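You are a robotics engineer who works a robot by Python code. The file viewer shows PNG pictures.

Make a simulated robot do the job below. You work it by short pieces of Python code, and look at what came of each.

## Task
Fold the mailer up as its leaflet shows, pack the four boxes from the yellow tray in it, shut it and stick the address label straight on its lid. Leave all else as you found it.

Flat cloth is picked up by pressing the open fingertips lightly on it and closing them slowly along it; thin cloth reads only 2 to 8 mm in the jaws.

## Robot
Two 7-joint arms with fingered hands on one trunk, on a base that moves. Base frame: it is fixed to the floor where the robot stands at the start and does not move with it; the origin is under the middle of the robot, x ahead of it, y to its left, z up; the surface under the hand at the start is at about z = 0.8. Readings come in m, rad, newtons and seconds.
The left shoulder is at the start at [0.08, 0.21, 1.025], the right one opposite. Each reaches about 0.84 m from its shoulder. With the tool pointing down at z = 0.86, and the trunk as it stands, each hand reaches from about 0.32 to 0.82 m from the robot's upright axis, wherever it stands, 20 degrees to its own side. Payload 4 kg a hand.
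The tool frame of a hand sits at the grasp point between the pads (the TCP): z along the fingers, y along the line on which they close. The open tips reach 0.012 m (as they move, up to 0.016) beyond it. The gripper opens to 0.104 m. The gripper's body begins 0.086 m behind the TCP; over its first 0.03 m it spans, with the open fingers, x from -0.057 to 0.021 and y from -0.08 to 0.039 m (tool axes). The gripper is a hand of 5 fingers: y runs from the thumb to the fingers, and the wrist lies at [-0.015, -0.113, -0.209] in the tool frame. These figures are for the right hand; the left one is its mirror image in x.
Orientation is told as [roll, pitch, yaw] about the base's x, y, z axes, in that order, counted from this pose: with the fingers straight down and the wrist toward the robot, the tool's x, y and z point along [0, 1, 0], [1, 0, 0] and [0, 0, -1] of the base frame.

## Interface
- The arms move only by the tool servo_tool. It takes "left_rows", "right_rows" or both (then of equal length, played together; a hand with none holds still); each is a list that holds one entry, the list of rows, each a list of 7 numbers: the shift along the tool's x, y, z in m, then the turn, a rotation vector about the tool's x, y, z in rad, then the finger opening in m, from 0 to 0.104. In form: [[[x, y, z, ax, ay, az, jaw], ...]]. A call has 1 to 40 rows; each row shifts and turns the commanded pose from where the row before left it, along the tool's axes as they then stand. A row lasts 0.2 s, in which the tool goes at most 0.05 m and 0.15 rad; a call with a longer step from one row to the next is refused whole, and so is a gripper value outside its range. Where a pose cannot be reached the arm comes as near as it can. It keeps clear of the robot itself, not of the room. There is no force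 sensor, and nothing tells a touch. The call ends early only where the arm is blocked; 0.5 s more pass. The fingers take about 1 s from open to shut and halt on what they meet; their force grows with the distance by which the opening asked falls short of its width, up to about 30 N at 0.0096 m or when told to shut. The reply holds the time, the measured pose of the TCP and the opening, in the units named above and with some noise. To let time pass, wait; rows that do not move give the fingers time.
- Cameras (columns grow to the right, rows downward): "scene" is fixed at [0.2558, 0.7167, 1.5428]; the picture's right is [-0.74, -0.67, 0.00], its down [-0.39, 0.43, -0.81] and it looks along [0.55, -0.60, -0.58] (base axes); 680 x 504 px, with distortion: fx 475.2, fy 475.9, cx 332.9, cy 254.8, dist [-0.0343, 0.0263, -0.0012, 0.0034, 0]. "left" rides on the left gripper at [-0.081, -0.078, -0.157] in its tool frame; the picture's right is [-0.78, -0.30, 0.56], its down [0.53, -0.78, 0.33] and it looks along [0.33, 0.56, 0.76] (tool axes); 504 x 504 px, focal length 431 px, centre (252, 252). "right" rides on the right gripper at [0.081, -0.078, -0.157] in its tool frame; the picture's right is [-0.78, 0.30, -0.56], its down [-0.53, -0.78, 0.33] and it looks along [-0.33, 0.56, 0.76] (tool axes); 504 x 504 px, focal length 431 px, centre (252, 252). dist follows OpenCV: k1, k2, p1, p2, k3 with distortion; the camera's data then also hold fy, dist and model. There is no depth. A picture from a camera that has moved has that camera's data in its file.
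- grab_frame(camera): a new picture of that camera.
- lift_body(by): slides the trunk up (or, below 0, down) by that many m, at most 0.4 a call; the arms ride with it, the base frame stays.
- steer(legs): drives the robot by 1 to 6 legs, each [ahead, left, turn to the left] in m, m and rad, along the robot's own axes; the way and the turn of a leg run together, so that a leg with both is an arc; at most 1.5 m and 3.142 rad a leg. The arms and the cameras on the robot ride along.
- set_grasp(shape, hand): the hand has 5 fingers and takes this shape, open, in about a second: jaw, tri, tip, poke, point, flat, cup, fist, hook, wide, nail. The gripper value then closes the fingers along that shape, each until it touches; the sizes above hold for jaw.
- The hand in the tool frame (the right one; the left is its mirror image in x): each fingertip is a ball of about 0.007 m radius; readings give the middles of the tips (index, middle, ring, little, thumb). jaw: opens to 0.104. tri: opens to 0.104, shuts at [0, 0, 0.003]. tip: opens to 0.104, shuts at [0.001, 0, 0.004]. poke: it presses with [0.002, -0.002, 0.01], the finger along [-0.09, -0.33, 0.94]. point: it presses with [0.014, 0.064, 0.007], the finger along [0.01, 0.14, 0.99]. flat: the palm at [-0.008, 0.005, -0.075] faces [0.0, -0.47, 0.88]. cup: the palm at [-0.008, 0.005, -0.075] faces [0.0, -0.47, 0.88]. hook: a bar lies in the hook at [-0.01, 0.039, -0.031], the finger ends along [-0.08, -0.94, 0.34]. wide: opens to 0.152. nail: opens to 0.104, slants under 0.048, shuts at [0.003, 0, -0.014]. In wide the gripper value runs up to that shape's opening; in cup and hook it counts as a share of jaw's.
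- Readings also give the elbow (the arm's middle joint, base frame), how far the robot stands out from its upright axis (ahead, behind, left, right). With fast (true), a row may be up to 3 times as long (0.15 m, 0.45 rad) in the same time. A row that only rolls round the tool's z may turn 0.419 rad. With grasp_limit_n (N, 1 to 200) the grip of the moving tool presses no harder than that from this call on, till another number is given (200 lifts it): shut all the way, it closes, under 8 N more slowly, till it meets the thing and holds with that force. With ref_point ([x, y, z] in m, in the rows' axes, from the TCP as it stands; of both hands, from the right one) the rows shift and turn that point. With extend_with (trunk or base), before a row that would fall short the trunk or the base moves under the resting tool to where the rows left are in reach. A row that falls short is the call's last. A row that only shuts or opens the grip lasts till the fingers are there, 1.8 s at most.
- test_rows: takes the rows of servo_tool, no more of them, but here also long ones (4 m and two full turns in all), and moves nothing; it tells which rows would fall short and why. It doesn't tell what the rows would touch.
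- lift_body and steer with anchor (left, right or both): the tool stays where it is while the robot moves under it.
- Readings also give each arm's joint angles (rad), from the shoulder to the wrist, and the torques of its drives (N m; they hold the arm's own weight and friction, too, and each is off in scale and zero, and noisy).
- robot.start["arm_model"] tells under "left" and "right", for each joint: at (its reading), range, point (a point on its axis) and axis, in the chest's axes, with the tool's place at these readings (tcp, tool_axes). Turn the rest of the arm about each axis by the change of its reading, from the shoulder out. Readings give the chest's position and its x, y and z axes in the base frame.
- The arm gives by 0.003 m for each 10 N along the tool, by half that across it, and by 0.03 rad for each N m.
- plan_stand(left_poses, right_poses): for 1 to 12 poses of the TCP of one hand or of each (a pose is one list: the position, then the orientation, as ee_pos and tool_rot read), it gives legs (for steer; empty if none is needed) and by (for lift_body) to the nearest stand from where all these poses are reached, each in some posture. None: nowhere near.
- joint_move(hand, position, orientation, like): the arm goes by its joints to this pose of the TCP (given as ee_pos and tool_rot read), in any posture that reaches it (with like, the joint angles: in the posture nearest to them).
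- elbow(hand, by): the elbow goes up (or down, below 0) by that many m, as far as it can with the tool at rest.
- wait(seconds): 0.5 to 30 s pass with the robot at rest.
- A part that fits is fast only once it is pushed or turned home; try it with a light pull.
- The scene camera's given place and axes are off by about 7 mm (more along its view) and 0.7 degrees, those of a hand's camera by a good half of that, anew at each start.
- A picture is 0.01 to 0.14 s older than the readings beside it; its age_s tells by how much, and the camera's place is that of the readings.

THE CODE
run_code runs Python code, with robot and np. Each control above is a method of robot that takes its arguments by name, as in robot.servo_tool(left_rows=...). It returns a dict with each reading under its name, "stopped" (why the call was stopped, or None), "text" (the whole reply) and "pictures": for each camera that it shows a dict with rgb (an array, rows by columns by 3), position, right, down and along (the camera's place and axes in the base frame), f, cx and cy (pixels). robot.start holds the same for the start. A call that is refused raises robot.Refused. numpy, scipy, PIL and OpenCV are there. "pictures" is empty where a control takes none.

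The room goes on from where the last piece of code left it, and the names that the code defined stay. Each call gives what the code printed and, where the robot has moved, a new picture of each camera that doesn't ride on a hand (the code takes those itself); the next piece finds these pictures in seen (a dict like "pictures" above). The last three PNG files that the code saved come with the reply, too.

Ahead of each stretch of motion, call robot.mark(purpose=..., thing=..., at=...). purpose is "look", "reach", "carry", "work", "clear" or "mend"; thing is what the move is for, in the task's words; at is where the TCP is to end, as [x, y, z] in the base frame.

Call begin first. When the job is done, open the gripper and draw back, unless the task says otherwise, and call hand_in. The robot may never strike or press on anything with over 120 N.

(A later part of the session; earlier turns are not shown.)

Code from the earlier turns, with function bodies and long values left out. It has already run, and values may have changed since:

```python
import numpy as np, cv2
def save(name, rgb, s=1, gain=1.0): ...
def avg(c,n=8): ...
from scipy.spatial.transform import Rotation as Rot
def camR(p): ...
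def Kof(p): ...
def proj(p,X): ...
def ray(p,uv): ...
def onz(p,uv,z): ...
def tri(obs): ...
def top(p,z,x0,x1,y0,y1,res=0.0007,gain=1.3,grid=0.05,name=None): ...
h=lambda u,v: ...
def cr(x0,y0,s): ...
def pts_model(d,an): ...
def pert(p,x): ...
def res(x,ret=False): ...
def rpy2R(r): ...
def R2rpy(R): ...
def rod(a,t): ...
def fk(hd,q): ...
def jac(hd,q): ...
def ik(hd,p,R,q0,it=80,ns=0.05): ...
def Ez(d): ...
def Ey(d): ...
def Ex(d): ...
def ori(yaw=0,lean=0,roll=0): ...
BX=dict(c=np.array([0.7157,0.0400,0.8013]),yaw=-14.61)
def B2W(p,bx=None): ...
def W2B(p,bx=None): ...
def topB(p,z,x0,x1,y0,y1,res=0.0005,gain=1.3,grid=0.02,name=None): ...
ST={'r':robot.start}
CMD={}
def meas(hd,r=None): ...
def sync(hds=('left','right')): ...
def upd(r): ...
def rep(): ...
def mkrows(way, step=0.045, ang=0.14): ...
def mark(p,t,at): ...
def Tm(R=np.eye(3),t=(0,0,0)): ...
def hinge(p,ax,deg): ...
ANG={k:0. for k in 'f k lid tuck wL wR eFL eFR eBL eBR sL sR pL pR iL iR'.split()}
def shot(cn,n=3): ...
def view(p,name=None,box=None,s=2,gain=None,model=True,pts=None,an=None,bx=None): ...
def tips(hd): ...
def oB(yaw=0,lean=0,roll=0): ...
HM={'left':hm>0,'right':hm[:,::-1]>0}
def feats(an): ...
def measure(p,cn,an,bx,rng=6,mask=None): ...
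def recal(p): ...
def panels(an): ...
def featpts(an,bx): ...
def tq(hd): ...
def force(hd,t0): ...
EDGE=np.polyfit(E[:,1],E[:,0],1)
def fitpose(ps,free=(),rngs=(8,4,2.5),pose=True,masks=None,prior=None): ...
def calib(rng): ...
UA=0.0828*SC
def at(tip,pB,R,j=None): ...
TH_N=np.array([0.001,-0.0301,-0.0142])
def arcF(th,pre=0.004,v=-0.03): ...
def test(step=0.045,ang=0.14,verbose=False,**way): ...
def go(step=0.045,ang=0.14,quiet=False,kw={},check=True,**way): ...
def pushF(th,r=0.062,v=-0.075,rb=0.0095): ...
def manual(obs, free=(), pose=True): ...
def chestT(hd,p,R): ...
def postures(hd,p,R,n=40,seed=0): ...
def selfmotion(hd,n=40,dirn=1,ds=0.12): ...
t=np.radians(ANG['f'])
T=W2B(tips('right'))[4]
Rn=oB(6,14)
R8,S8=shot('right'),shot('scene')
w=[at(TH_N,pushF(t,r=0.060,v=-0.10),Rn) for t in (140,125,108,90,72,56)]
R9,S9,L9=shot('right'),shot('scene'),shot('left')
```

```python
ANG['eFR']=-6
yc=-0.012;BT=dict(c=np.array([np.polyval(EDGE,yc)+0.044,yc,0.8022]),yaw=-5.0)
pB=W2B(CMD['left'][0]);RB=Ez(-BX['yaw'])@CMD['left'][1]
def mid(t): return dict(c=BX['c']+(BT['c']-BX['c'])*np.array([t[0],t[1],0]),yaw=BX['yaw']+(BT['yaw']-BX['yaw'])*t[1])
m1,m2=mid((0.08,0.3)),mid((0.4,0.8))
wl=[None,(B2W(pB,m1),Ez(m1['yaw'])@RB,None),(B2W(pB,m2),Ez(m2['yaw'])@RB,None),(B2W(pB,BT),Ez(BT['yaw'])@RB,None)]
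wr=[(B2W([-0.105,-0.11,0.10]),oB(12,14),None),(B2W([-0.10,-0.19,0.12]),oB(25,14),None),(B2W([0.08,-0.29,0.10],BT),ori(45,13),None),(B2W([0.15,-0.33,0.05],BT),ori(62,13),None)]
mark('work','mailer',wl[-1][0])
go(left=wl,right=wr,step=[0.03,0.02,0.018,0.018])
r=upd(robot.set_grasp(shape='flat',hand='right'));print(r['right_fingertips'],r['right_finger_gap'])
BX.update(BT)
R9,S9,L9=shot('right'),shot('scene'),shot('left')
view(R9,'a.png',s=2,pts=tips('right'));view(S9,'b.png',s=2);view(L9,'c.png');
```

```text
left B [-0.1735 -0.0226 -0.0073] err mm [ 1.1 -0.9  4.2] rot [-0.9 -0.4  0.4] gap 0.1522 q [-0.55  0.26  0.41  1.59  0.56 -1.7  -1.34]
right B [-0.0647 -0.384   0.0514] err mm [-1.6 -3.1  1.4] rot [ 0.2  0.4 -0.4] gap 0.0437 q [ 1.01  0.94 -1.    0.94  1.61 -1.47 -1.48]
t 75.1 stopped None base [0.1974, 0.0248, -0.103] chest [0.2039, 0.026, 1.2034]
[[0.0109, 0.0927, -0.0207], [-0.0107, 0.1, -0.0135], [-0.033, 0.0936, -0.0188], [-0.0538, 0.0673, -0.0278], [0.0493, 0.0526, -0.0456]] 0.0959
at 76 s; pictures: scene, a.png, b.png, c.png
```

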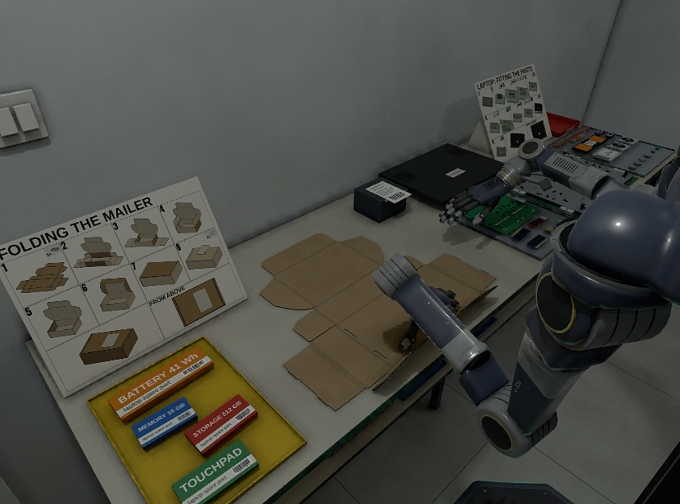

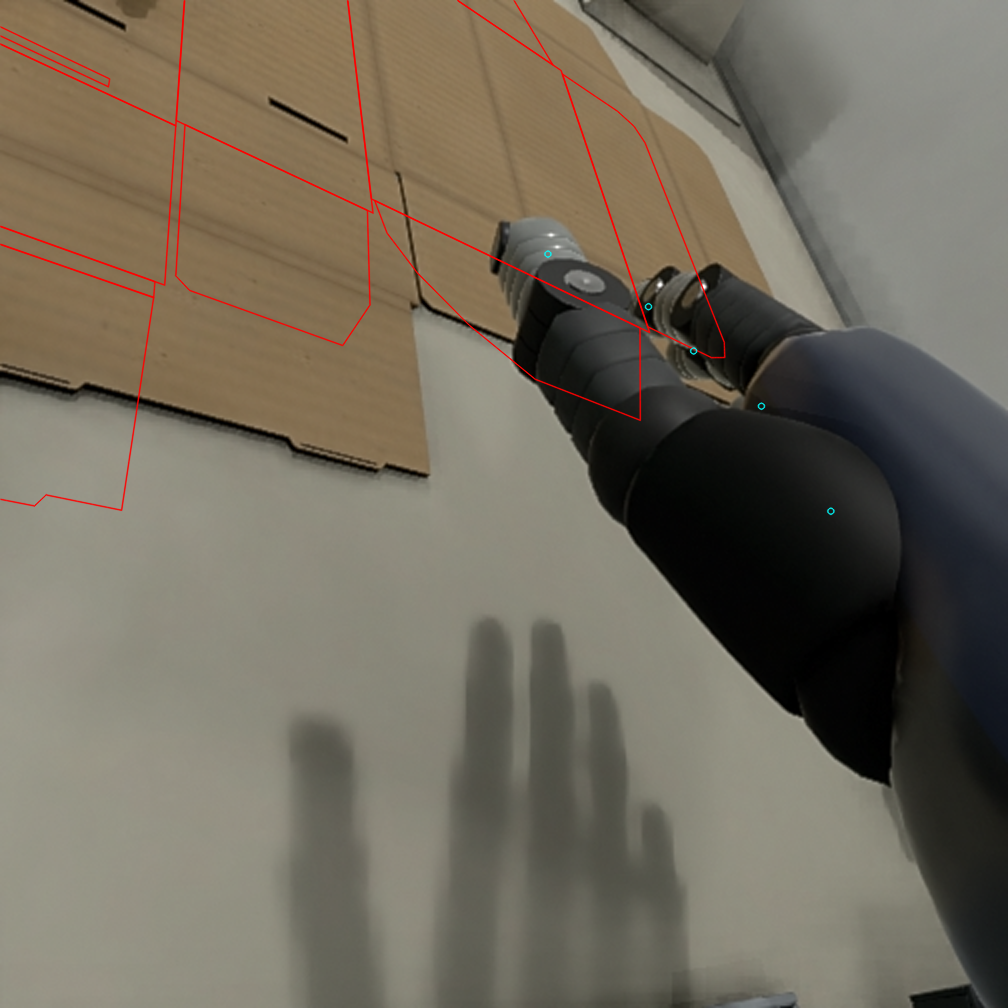

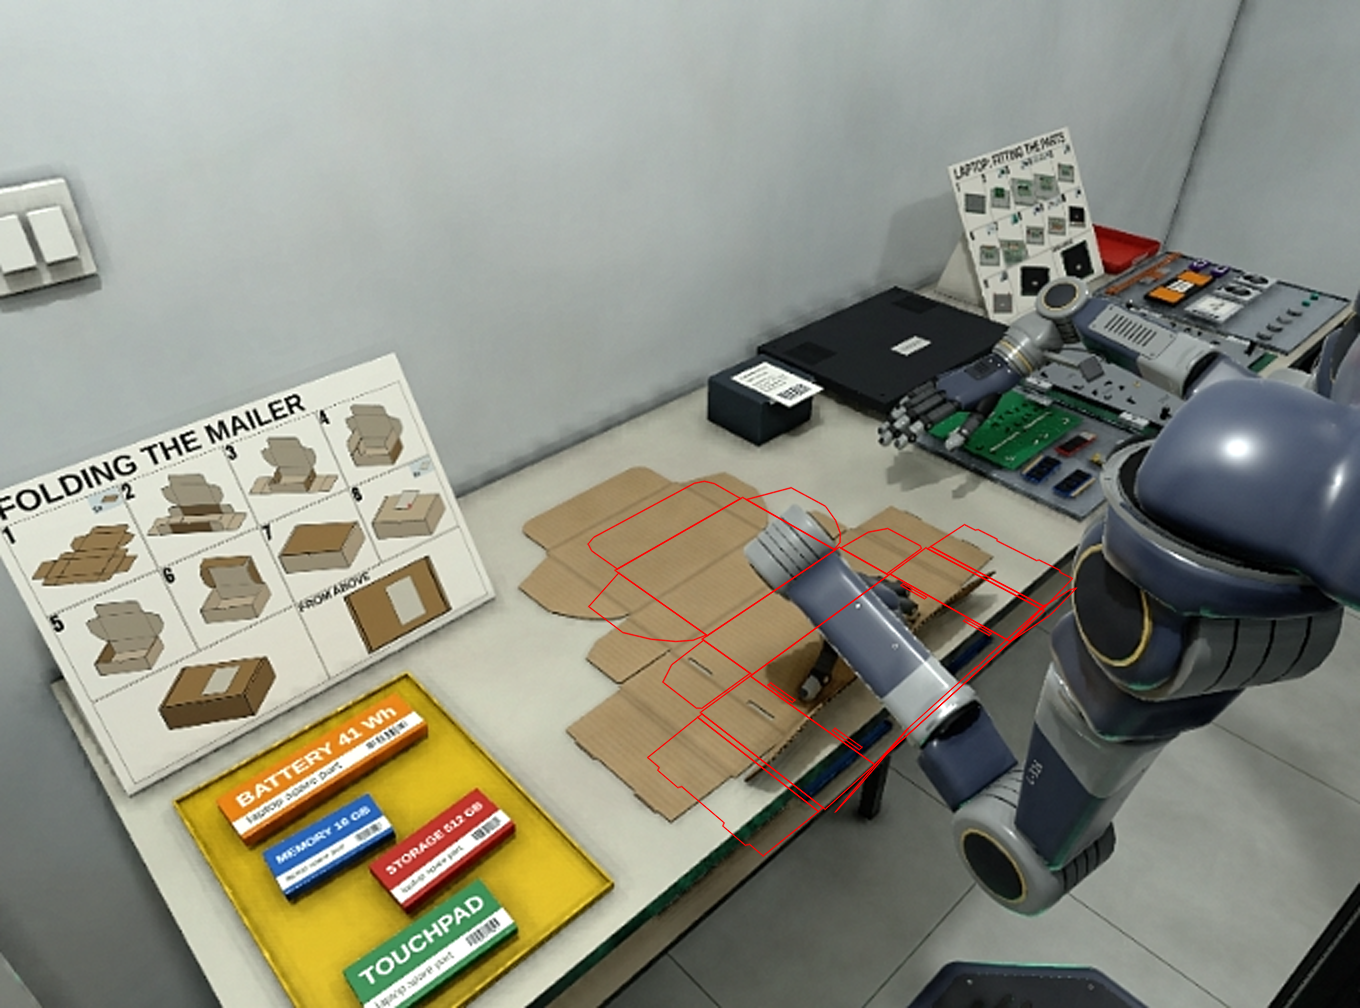

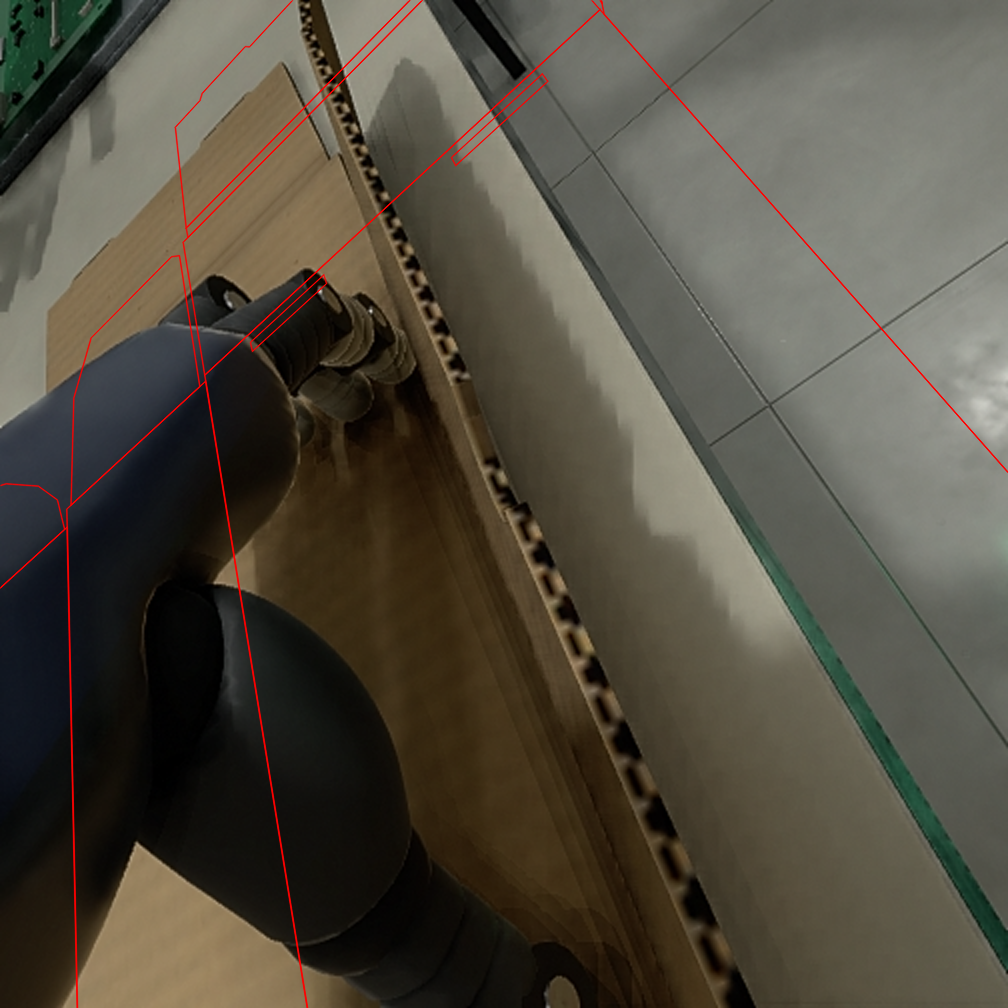

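```python
BX.update(dict(c=np.array([0.67,0.0,0.8022]),yaw=-7))
manual([(S9,'iL',(.0765,.2845),h(567,731)),(S9,'iL',(-.0765,.2845),h(671,822)),(S9,'wR',(.29,-.183),h(725,472)),(S9,'wL',(.29,.183),h(518,590)),(S9,'iR',(.0765,-.2845),h(891,506)),(R9,'iR',(.0765,-.2845),h(429,475))])
HM0=dict(HM)
def nomask(): HM.clear()
def remask(): HM.update(HM0)
fitpose([S9,R9],free=('f',),rngs=(8,5,3))
print(W2B(tips('left')));print('edge in B',W2B([np.polyval(EDGE,0.1),0.1,0.8]),W2B([np.polyval(EDGE,-0.12),-0.12,0.8]))
view(R9,'a.png',s=2,pts=tips('right'));view(S9,'b.png',box=(230,220,530,440),s=4.5);view(L9,'c.png');
```

```text
manual {'c': array([0.6663, 0.0153, 0.8022]), 'yaw': np.float64(-3.860650748471)} {} [-0.2 -0.3  0.8 -0.3 -0.8  0.1  0.1 -1.  -0.7 -0.2 -0.4 -0.2]
fit [440, 228] {'c': array([0.6673, 0.0155, 0.8022]), 'yaw': np.float64(-4.181879651549252)} {'f': 67.5} rms 0.52
[[-0.0776 -0.0957  0.0092]
 [-0.0605 -0.096   0.0068]
 [-0.0444 -0.0963  0.0111]
 [-0.0255 -0.0911  0.0307]
 [-0.0647  0.0709  0.0066]]
edge in B [-0.1298  0.0752 -0.0022] [-0.1326 -0.1456 -0.0022]
at 76 s; pictures: a.png, b.png, c.png
```

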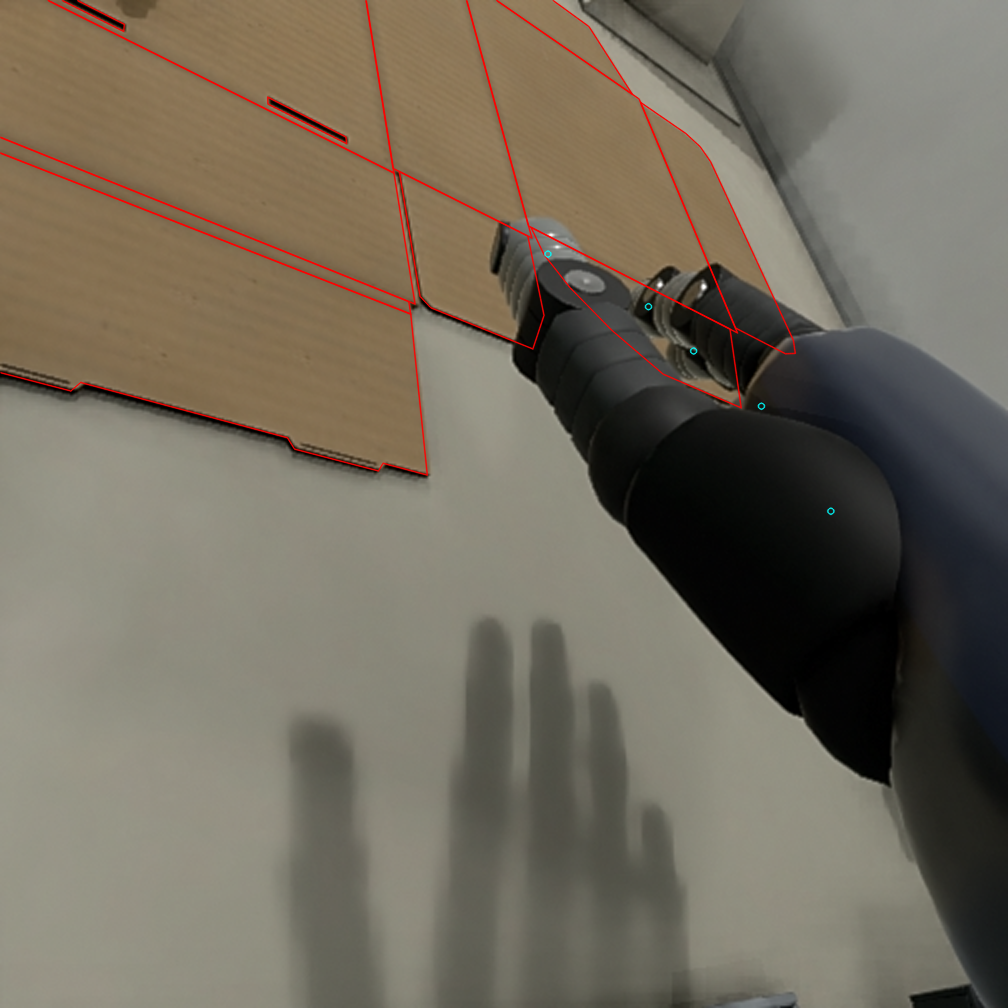

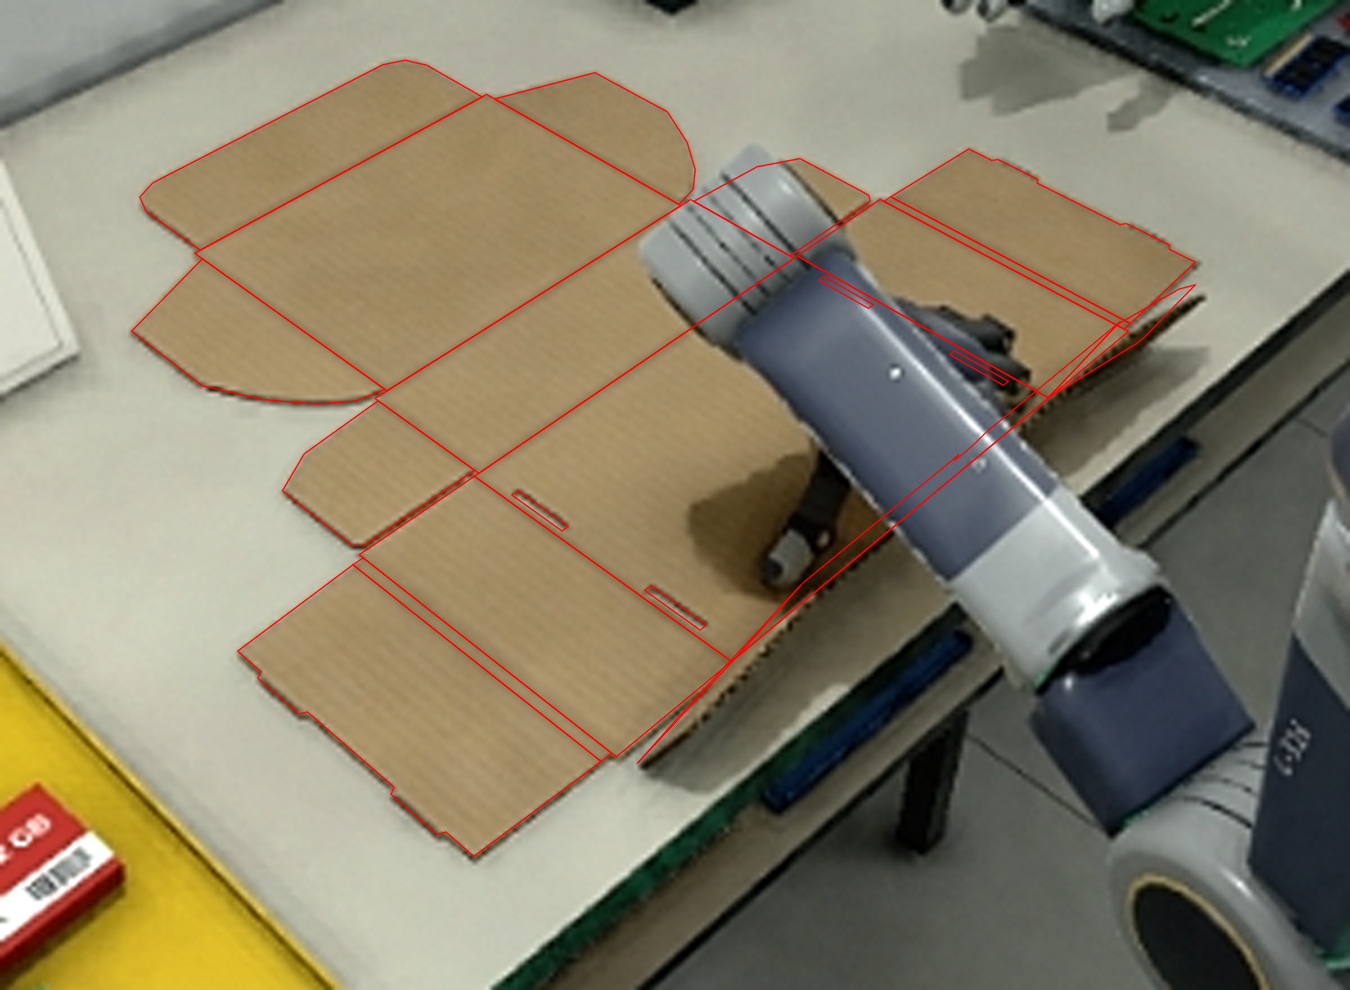

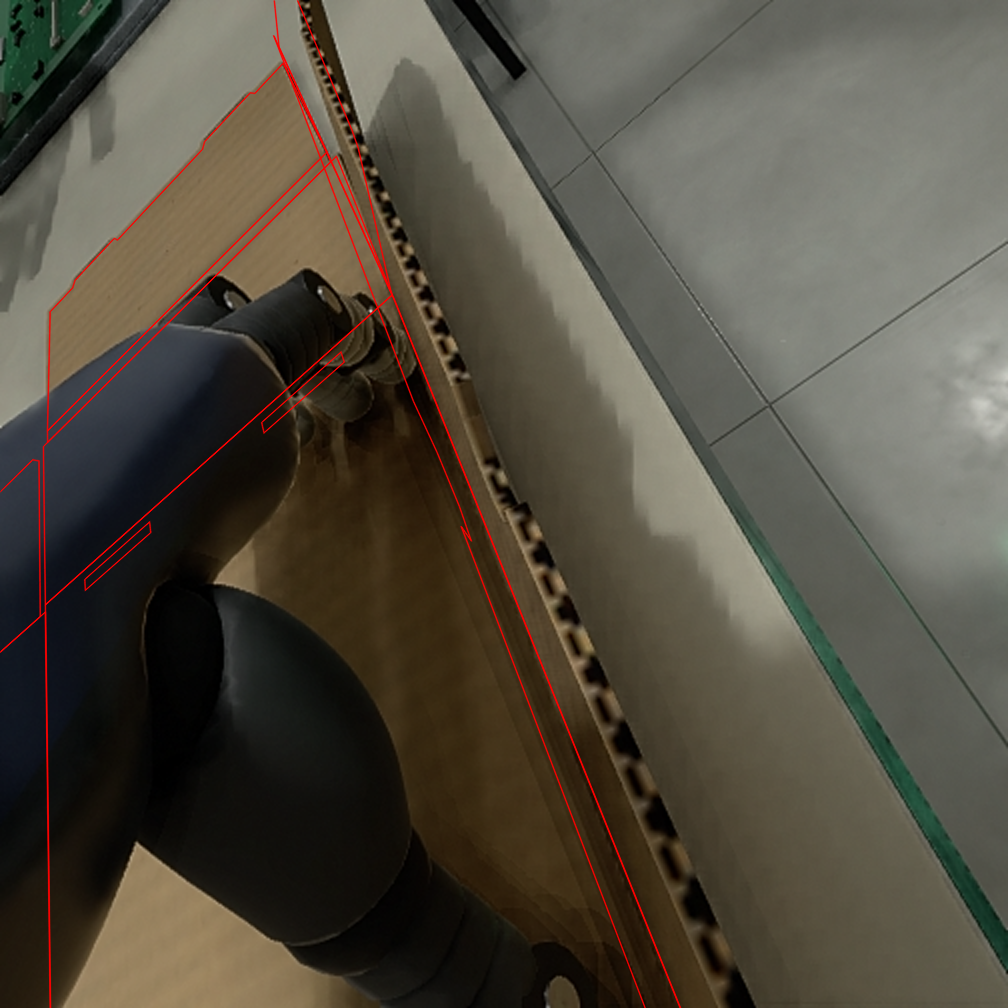

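```python
LOG=[]
def upd(r):
    if 'left_ee_pos' in r or 'right_ee_pos' in r:
        q=dict(ST['r']);q.update(r);q.pop('pictures',None);ST['r']=q;LOG.append(q)
    return r
CMD['right'][2]=0.104
print(tq('left'))
FT=np.array([0,0.882,0.471]);PT=np.array([0,-0.471,0.882]);MID=np.array([-0.0107,0.1,-0.0135])
def Rfp(f,p,bx=None):
    f=np.array(f,float);f/=np.linalg.norm(f);p=np.array(p,float);p-=f*(p@f);p/=np.linalg.norm(p)
    W=np.array([np.cross(f,p),f,p]).T;T=np.array([[1,0,0],FT/np.linalg.norm(FT),PT/np.linalg.norm(PT)]).T
    return Ez((bx or BX)['yaw'])@W@T.T
def backpose(th,r,v,gam,psi,off=0.009,lag=10,z=None,bx=None):
    t=np.radians(th);er=np.array([np.cos(t),0,np.sin(t)]);n=np.array([np.sin(t),0,-np.cos(t)])
    p=np.array([UA,v,0])+r*er+off*n
    if z is not None:p[2]=z
    t=np.radians(th-lag);er=np.array([np.cos(t),0,np.sin(t)]);n=np.array([np.sin(t),0,-np.cos(t)])
    g_,s_=np.radians(gam),np.radians(psi);g=np.cos(s_)*np.array([0,1.,0])+np.sin(s_)*er
    R=Rfp(np.cos(g_)*g-np.sin(g_)*n,-np.cos(g_)*n-np.sin(g_)*g,bx)
    return (B2W(p,bx)-R@MID,R,0.104)
yc=0.02;BT=dict(c=np.array([np.polyval(EDGE,yc)+0.042,yc,0.8022]),yaw=-5.0)
def plan_back(bx):
    return [backpose(0,0.118,-0.225,-40,20,z=0.03,lag=0,bx=bx),backpose(0,0.125,-0.15,-40,20,z=0.012,lag=0,bx=bx),backpose(20,0.122,-0.135,-36,12,bx=bx),backpose(40,0.115,-0.115,-25,0,bx=bx),backpose(60,0.108,-0.10,-8,-15,bx=bx),backpose(80,0.10,-0.09,6,-27,bx=bx),backpose(100,0.085,-0.09,12,-28,bx=bx),backpose(130,0.08,-0.09,18,-20,bx=bx)]
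def chain(hd,ws,q=None,n=6):
    q=np.array(ST['r'][hd+'_joint angles']) if q is None else q;cur=CMD[hd];C=np.array(ST['r']['chest axes']).T;cp=np.array(ST['r']['chest position'])
    for w in ws:
        rv=Rot.from_matrix(cur[1].T@w[1]).as_rotvec();worst=0
        for t in np.linspace(0,1,n+1)[1:]:
            q,e,mg=ik(hd,*chestT(hd,cur[0]+(w[0]-cur[0])*t,cur[1]@Rot.from_rotvec(rv*t).as_matrix()),q,it=25);worst=max(worst,e)
        Pj=fk(hd,q)[2];print(np.round(q,2),'err %.3f mg %.2f'%(worst,mg),'elbow',np.round(W2B(cp+C@Pj[3]),2),'wrist',np.round(W2B(cp+C@Pj[5]),2));cur=w
    return q
pb=plan_back(BT)
Rm=Rfp([0.4,0.75,-0.5],[-0.9,0.4,0],BT);wm=(B2W([0.19,-0.25,0.10],BT)-Rm@MID,Rm,0.104)
chain('right',[wm]+pb)
test(right=[wm]+pb[:1],verbose=True)
```

```text
[-0.01  2.12 -1.61  2.75 -0.06 -0.64 -0.18]
[ 0.91  1.07 -1.14  0.81  1.98 -1.72  0.05] err 0.000 mg 0.28 elbow [-0.25 -0.45  0.25] wrist [ 0.04 -0.5   0.24]
[ 0.86  0.76 -0.82  0.86  1.85 -1.47  1.47] err 0.000 mg 0.53 elbow [-0.28 -0.39  0.17] wrist [ 0.01 -0.47  0.16]
[ 0.71  0.63 -0.72  0.95  1.72 -1.36  1.52] err 0.000 mg 0.65 elbow [-0.28 -0.35  0.15] wrist [ 0.02 -0.4   0.14]
[ 0.65  0.65 -0.65  0.87  1.8  -1.49  1.26] err 0.000 mg 0.51 elbow [-0.27 -0.35  0.15] wrist [ 0.03 -0.4   0.13]
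[ 0.57  0.75 -0.66  0.65  1.97 -1.75  0.78] err 0.000 mg 0.25 elbow [-0.24 -0.35  0.17] wrist [ 0.05 -0.4   0.11]
[ 0.24  1.12 -0.57  0.03  1.78 -2.01  0.12] err 0.059 mg 0.00 elbow [-0.14 -0.31  0.25] wrist [ 0.13 -0.37  0.15]
[ 0.17  1.19 -0.6   0.03  1.55 -2.01 -0.15] err 0.093 mg 0.00 elbow [-0.13 -0.3   0.27] wrist [ 0.16 -0.34  0.19]
[ 0.53  1.1  -1.37  0.71  2.15 -1.95 -0.13] err 0.073 mg 0.05 elbow [-0.18 -0.39  0.26] wrist [ 0.11 -0.33  0.2 ]
[ 0.82  1.04 -1.52  1.17  2.01 -1.68 -0.46] err 0.000 mg 0.33 elbow [-0.24 -0.44  0.25] wrist [ 0.04 -0.33  0.21]
23 rows: every row is in reach
at 76 s; pictures: scene
```

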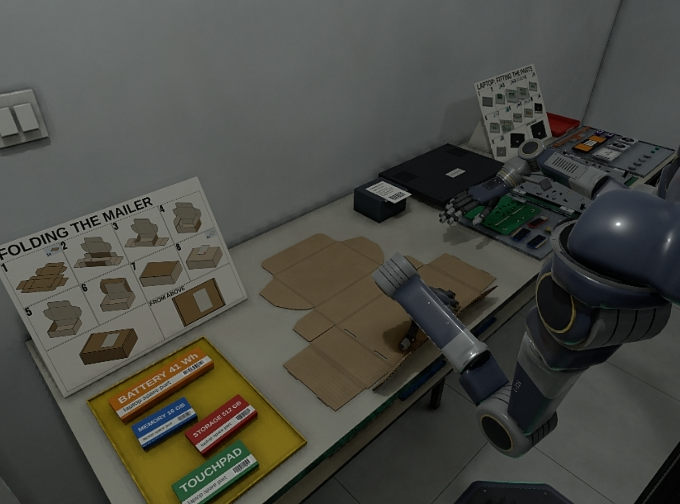

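```python
seeds=[np.array([0.57,0.75,-0.66,0.65,1.97,-1.75,0.78]),np.array([0.8,1.1,-1.5,1.1,2.0,-1.7,-0.3])]
for th,r_,v_ in((40,0.115,-0.115),(60,0.108,-0.10),(80,0.10,-0.09),(100,0.085,-0.09),(115,0.08,-0.09),(130,0.08,-0.09)):
    print(th)
    for psi in(0,-20,-40,-60):
        s='  psi %d:'%psi
        for gam in(-30,-20,-10,0,10,20):
            w=backpose(th,r_,v_,gam,psi,lag=0,bx=BT);best=-9
            for q0 in seeds:
                q,e,mg=ik('right',*chestT('right',w[0],w[1]),q0,it=40);best=max(best,mg if e<1e-3 else -e)
            s+=' %5.2f'%best
        print(s)
```

```text
40
  psi 0:  0.41  0.16 -0.19 -0.34 -0.42 -0.47
  psi -20:  0.26 -0.06 -0.31 -0.42 -0.49 -0.55
  psi -40:  0.06 -0.28 -0.44 -0.53 -0.59 -0.64
  psi -60: -0.20 -0.47 -0.60 -0.57 -0.63 -0.63
60
  psi 0:  0.47  0.26 -0.00 -0.23 -0.36 -0.45
  psi -20:  0.47  0.27  0.02 -0.22 -0.38 -0.49
  psi -40:  0.44  0.24 -0.01 -0.25 -0.43 -0.55
  psi -60:  0.35  0.16 -0.04 -0.34 -0.53 -0.65
80
  psi 0:  0.46  0.31  0.12 -0.05 -0.24 -0.37
  psi -20:  0.60  0.45  0.27  0.07 -0.09 -0.31
  psi -40:  0.69  0.52  0.35  0.16 -0.03 -0.25
  psi -60:  0.66  0.51  0.35  0.17 -0.02 -0.23
100
  psi 0:  0.40  0.32  0.20  0.06 -0.05 -0.20
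  psi -20:  0.34  0.54  0.43  0.30  0.15 -0.01
  psi -40:  0.46  0.65  0.60  0.45  0.30  0.12
  psi -60:  0.50  0.66  0.65  0.51  0.36  0.19
115
  psi 0:  0.36  0.33  0.26  0.18  0.08 -0.01
  psi -20:  0.22  0.38  0.52  0.44  0.34  0.22
  psi -40:  0.32  0.38  0.58  0.63  0.50  0.37
  psi -60:  0.35  0.42  0.55  0.71  0.58  0.43
130
  psi 0:  0.33  0.34  0.32  0.29  0.25  0.20
  psi -20:  0.23  0.23  0.41  0.55  0.49  0.42
  psi -40:  0.45  0.29  0.34  0.52  0.68  0.57
  psi -60:  0.36  0.33  0.36  0.45  0.58  0.63
at 76 s; pictures: none, as the robot has not moved
```

```python
IDX_W=np.array([-0.0058,0.0824,-0.0128]);TH_W=np.array([-0.0009,-0.0828,-0.0141])
def oT(bx,yaw=0,lean=0,roll=0): return ori(yaw+bx['yaw'],lean,roll)
vI=W2B(tips('left'))[0][1]
def seat(bx,u,z,v=None,yaw=-88.3,roll=0):
    R=oT(bx,yaw,0,roll);return (B2W([u,vI if v is None else v,z],bx)-R@IDX_W,R,0.152)
B0=dict(BX)
wl=[seat(B0,-0.0775,0.0095),seat(mid((0.5,0.5)),-0.0775,0.0095),seat(BT,-0.0775,0.0095)]
print((wl[-1][0]+wl[-1][1]@TH_W-BT['c'])@Ez(BT['yaw']))
wr=[None,wm,backpose(0,0.122,-0.235,-40,20,z=0.035,lag=0,bx=BT)]
mark('work','mailer',wl[-1][0])
go(left=wl,right=wr,step=[0.005,0.04,0.04])
BX.update(BT)
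R9,S9,L9=shot('right'),shot('scene'),shot('left')
fitpose([S9,L9],free=('f',),rngs=(14,8,5,3))
print(W2B(tips('left')));print('edge in B',W2B([np.polyval(EDGE,0.1),0.1,0.8]),W2B([np.polyval(EDGE,-0.12),-0.12,0.8]))
view(R9,'a.png',s=2,pts=tips('right'));view(S9,'b.png',box=(260,220,560,450),s=4.5);view(L9,'c.png');
```

```text
[-0.0775  0.0695  0.0108]
left B [-0.1644 -0.0135 -0.0026] err mm [-1.2  0.6  0.7] rot [ 0.1 -0.1 -0. ] gap 0.1518 q [-0.67 -0.08  0.32  1.93  0.61 -1.57 -1.09]
right B [ 0.1109 -0.2689  0.1345] err mm [-1.7 -2.1  1.7] rot [ 0.1  0.2 -0.2] gap 0.0 q [ 0.93  0.83 -1.02  0.85  2.01 -1.42  1.46]
t 82.2 stopped None base [0.1974, 0.0248, -0.103] chest [0.2037, 0.0263, 1.2038]
fit [454, 76] {'c': array([0.5776, 0.0196, 0.8022]), 'yaw': np.float64(-5.1382403184150025)} {'f': 61.1} rms 0.63
[[-0.0779 -0.0956  0.011 ]
 [-0.0606 -0.0946  0.0101]
 [-0.0445 -0.0937  0.0143]
 [-0.0259 -0.0875  0.0338]
 [-0.0772  0.0715  0.0127]]
edge in B [-0.0413  0.077  -0.0022] [-0.0405 -0.1438 -0.0022]
at 82 s; pictures: scene, a.png, b.png, c.png
```

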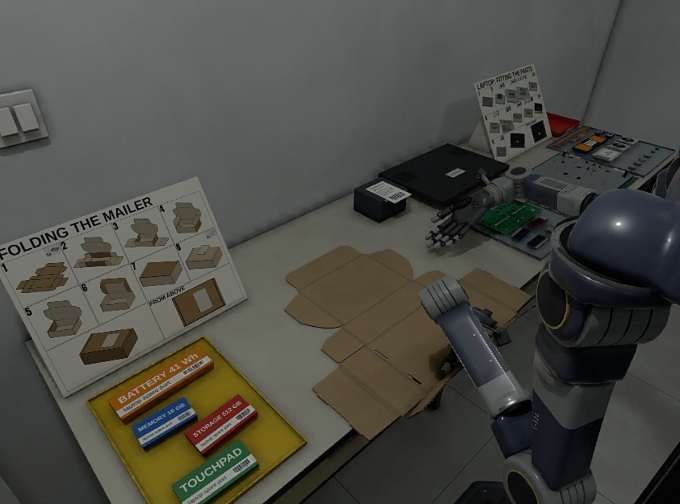

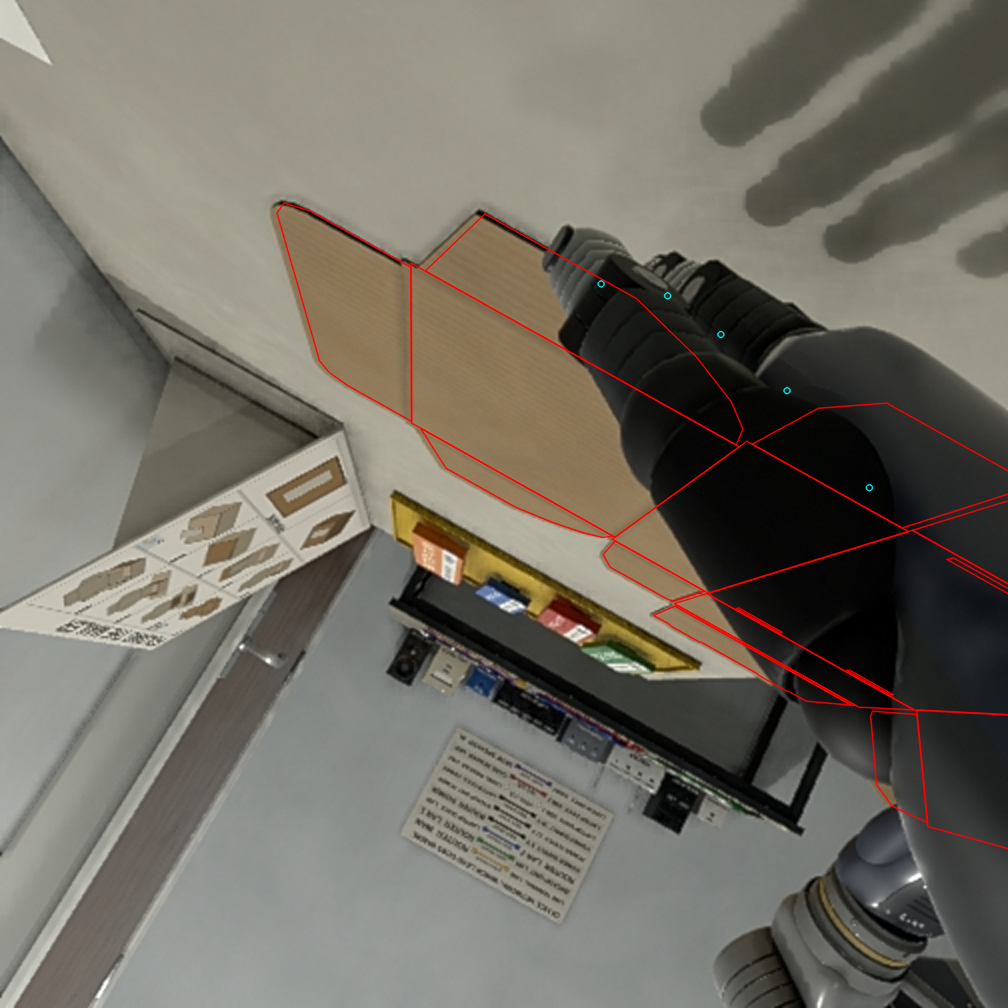

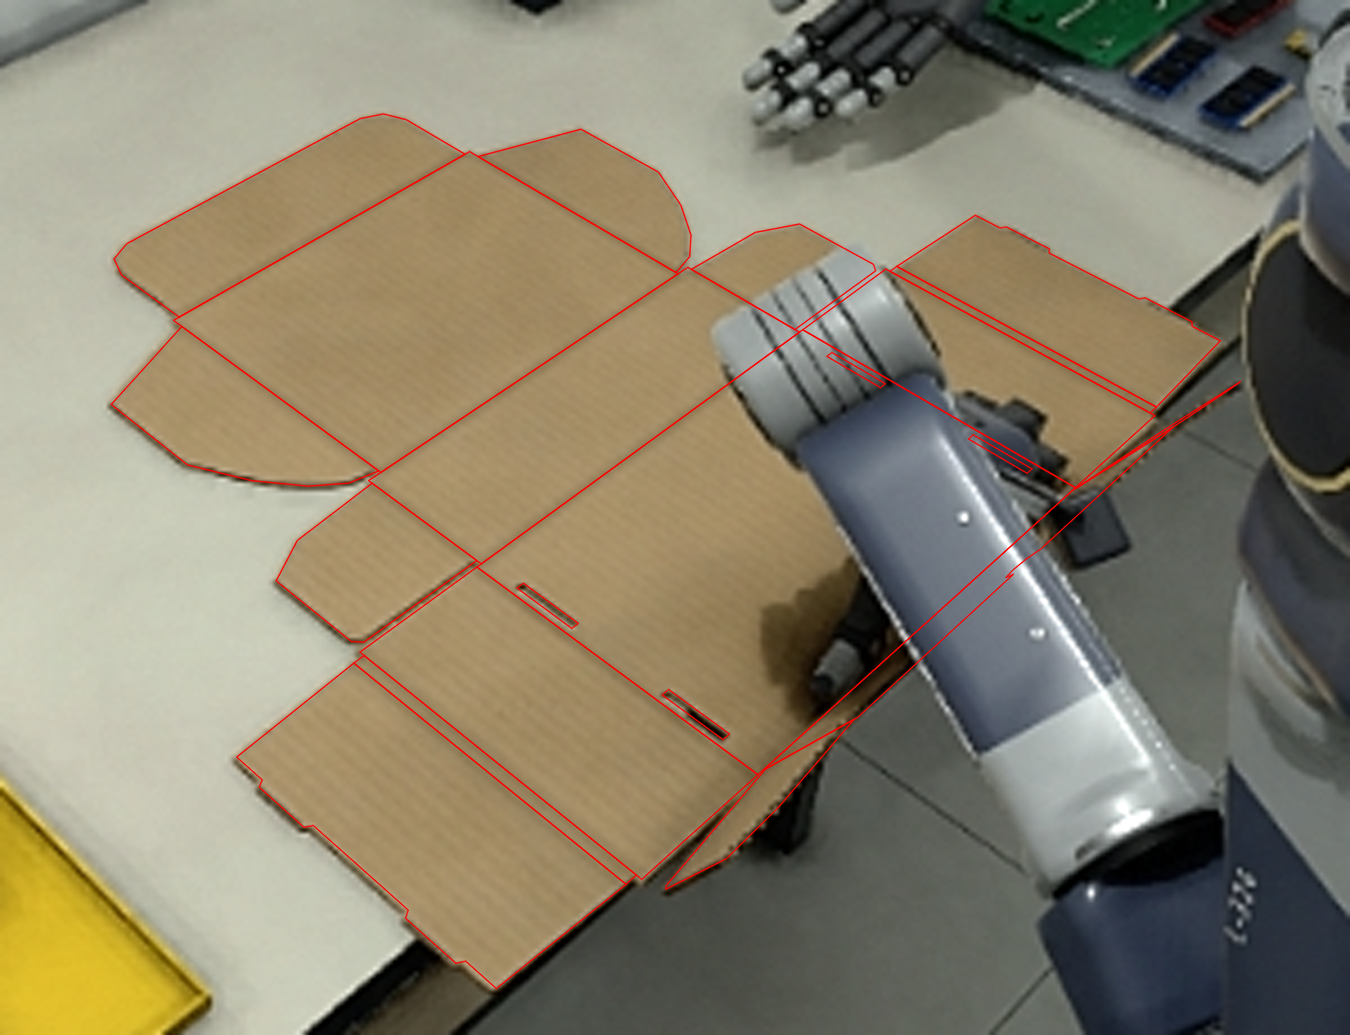

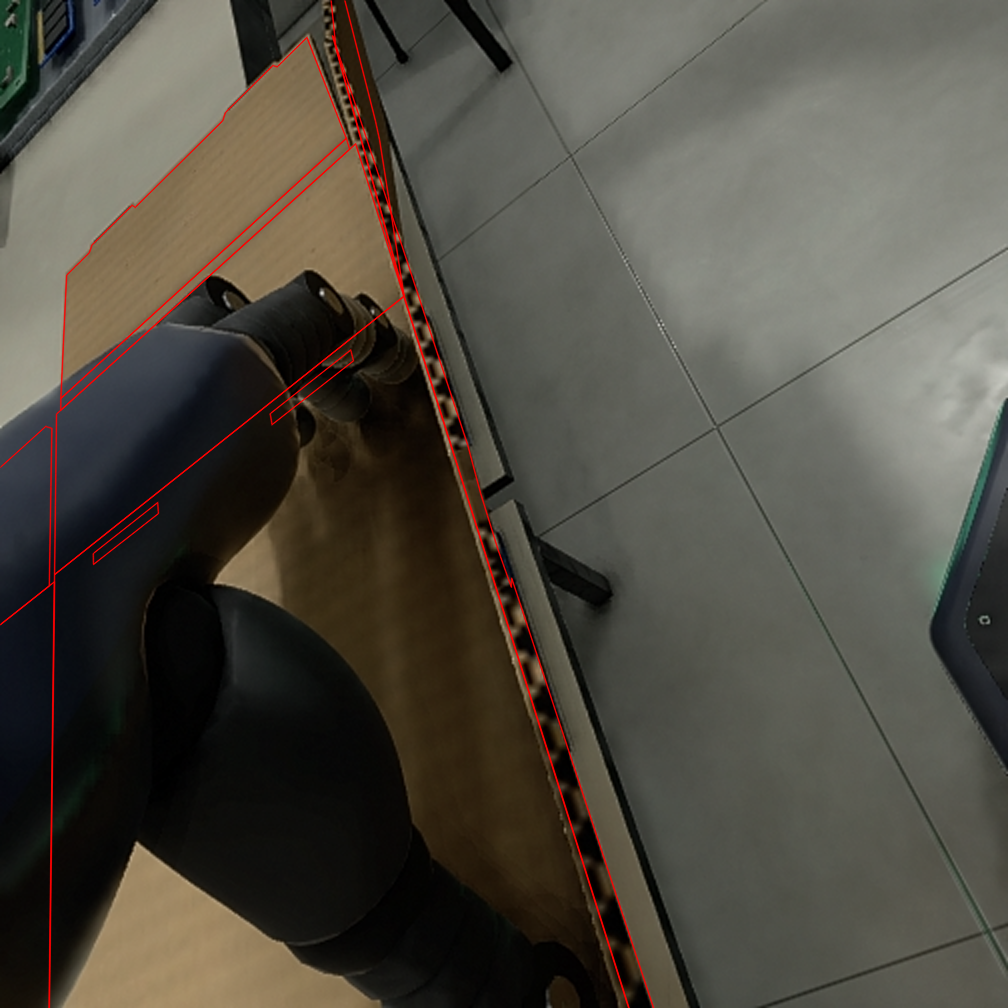

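```python
print(ST['r']['right_fingertips'])
w=[seat(BX,-0.074,0.006),seat(BX,-0.075,-0.003)]
mark('work','mailer',w[-1][0])
go(left=w,right=[None,backpose(0,0.122,-0.215,-40,20,z=0.014,lag=0)],step=[0.004,0.008])
R9,S9,L9=shot('right'),shot('scene'),shot('left')
print(W2B(tips('left')),W2B(tips('right')))
view(R9,'a.png',s=2,pts=tips('right'));view(S9,'b.png',box=(260,220,560,450),s=4.5);
```

```text
[[0.0116, 0.0962, -0.0245], [-0.0116, 0.1067, -0.0185], [-0.0327, 0.0983, -0.0246], [-0.0551, 0.0748, -0.0354], [0.0397, 0.0554, -0.0463]]
left B [-0.07   -0.0119 -0.0116] err mm [1.7 1.3 4.2] rot [-1.2 -0.4  0.1] gap 0.1518 q [-0.66 -0.08  0.33  1.89  0.64 -1.53 -1.13]
right B [ 0.204  -0.2413  0.1135] err mm [-1.3  0.7  1.7] rot [ 0.1  0.2 -0.1] gap 0.0 q [ 0.9   0.78 -1.02  0.85  2.   -1.38  1.43]
t 83.9 stopped None base [0.1973, 0.0248, -0.103] chest [0.203, 0.0256, 1.2037]
[[-0.0736 -0.0948  0.0039]
 [-0.0575 -0.0965  0.0037]
 [-0.0403 -0.0929  0.0074]
 [-0.0217 -0.0863  0.0269]
 [-0.0728  0.0723  0.0017]] [[ 0.219  -0.2328  0.0151]
 [ 0.2005 -0.2159  0.0076]
 [ 0.1776 -0.217   0.0132]
 [ 0.1502 -0.227   0.0311]
 [ 0.2334 -0.2758  0.0447]]
at 84 s; pictures: scene, a.png, b.png
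```

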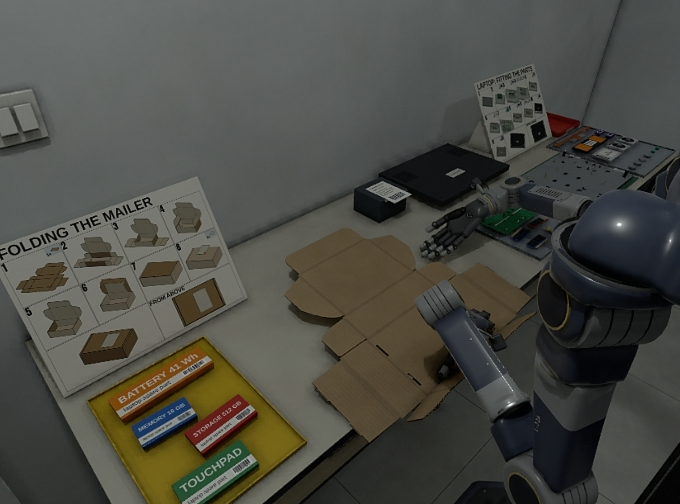

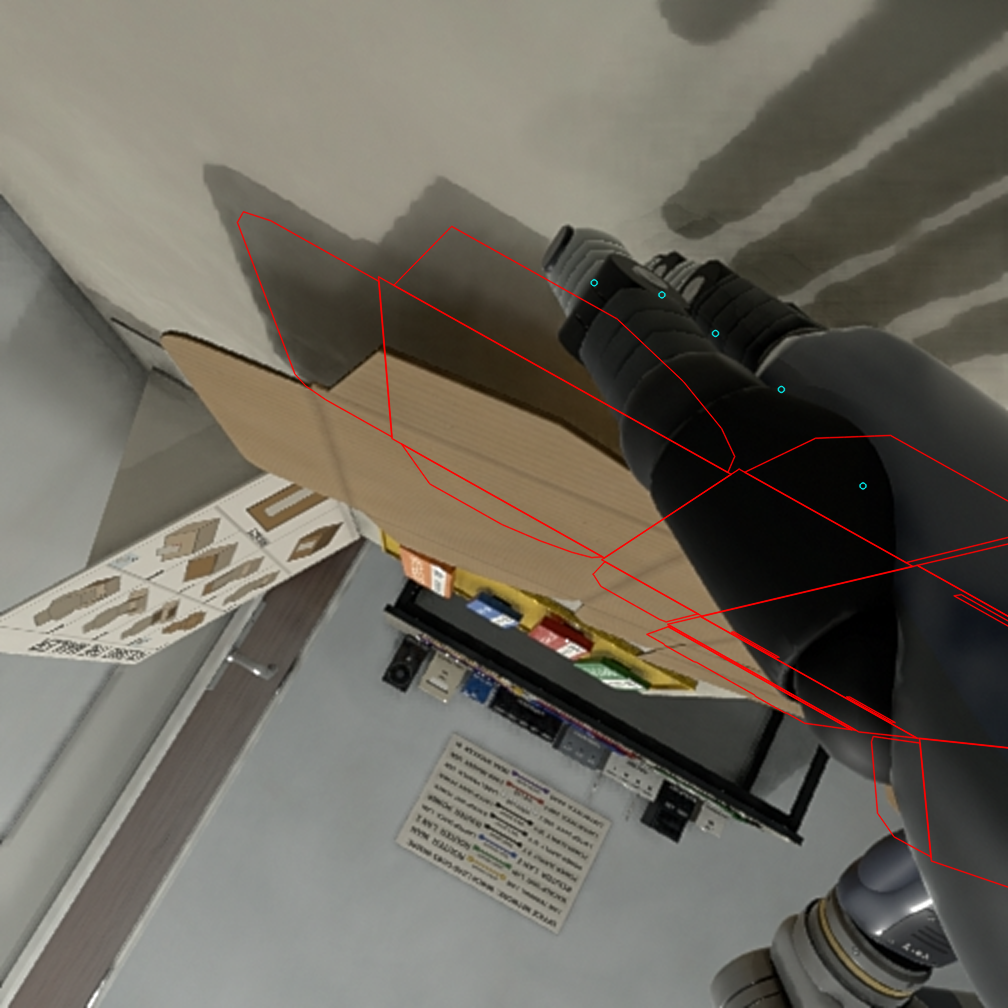

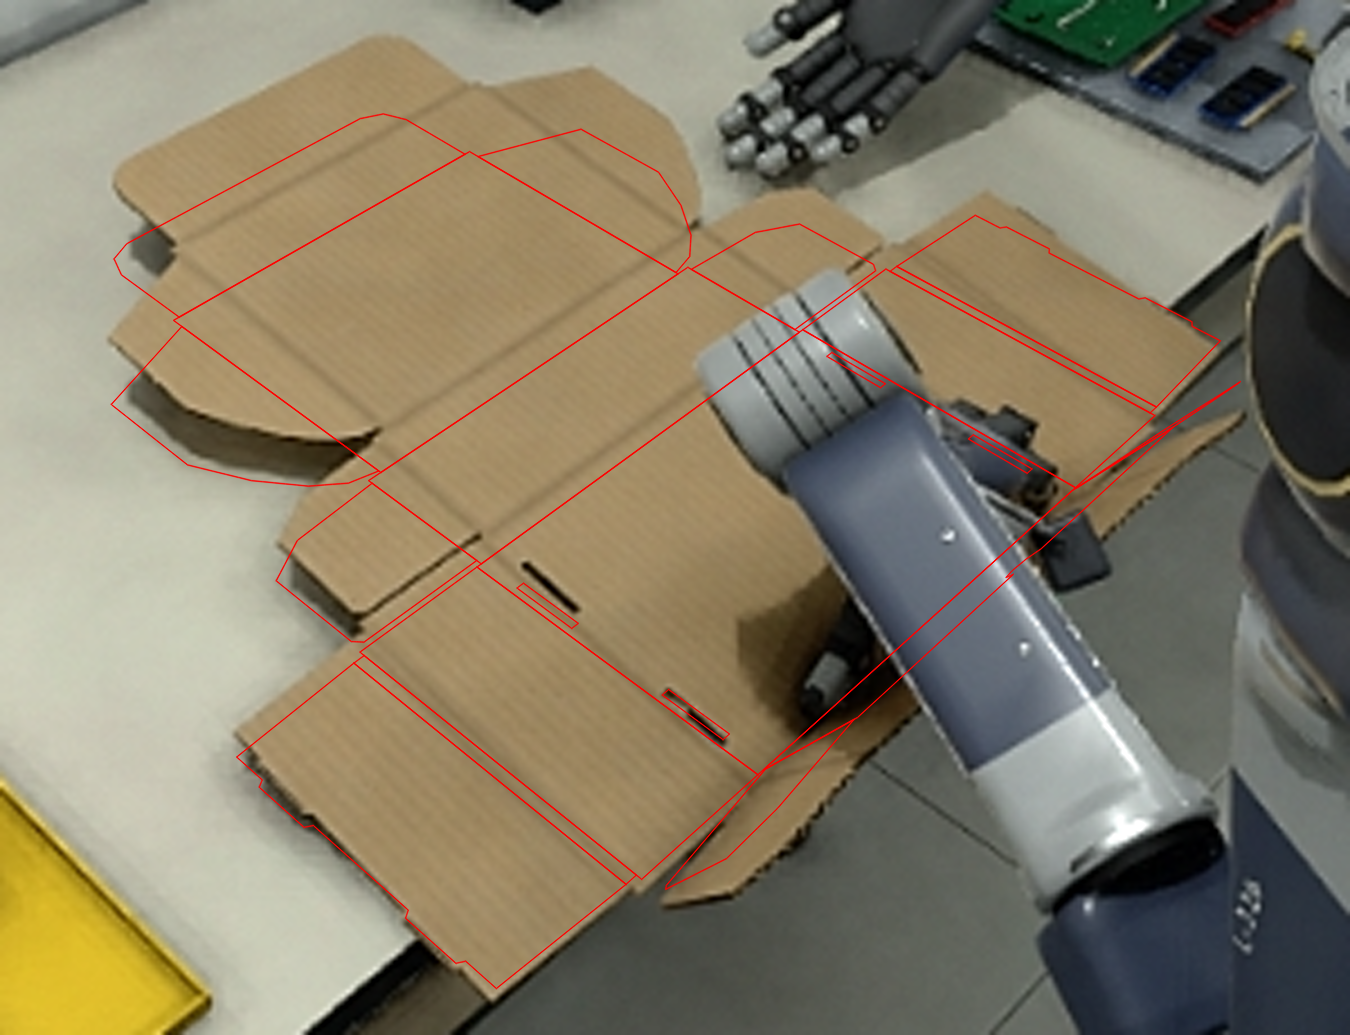

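```python
MID=np.array([-0.0116,0.1067,-0.0185])
mark('reach','mailer back wall',backpose(0,0.125,-0.145,-38,20,z=0.011,lag=0)[0])
go(right=[backpose(0,0.122,-0.19,-40,20,z=0.009,lag=0),backpose(0,0.125,-0.148,-38,20,z=0.009,lag=0)],step=0.015,quiet=True)
def seatc(u,z,v=0.005,roll=0,yaw=-88.3):
    R=oB(yaw,0,roll);return (B2W([u,v,z])-R@((IDX_W+TH_W)/2),R,0.152)
w=[seatc(-0.062,0.008,-0.012),seatc(-0.045,0.0085,-0.01),seatc(-0.002,0.008,0.0),seatc(0.0,0.0005,0.0)]
go(left=w,step=[0.008,0.012,0.02,0.004])
R9,S9,L9=shot('right'),shot('scene'),shot('left');ANG['k']=10
print(W2B(tips('left')),W2B(tips('right')))
fitpose([S9,L9],free=('f','k','lid','wR'),rngs=(12,8,5,3))
view(R9,'a.png',s=2,pts=tips('right'));view(S9,'b.png',box=(260,220,560,450),s=4.5);
```

```text
left B [ 0.0027 -0.0004 -0.0088] err mm [-0.7 -0.3  4.1] rot [-0.8 -0.4 -0. ] gap 0.1518 q [-0.55  0.17  0.4   1.68  0.58 -1.66 -1.28]
right B [ 0.2074 -0.1794  0.1149] err mm [-1.2 -2.7  0.9] rot [-0.4  0.3  0. ] gap 0.0 q [ 0.85  0.71 -1.04  0.97  1.98 -1.25  1.48]
t 87.9 stopped None base [0.1973, 0.0248, -0.103] chest [0.2029, 0.0251, 1.2039]
[[-0.001  -0.0835  0.006 ]
 [ 0.0169 -0.0834  0.0064]
 [ 0.0324 -0.0817  0.0095]
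 [ 0.0509 -0.0752  0.0291]
 [-0.0012  0.0837  0.0066]] [[ 0.2238 -0.1691  0.0162]
 [ 0.2053 -0.1528  0.0088]
 [ 0.1816 -0.1534  0.0147]
 [ 0.1544 -0.1634  0.0309]
 [ 0.2377 -0.2122  0.0456]]
fit [410, 95] {'c': array([0.5788, 0.0204, 0.8022]), 'yaw': np.float64(-4.533756704324475)} {'f': 62.3, 'k': 5.5, 'lid': 2.5, 'wR': 8.6} rms 0.6
at 88 s; pictures: scene, a.png, b.png
```

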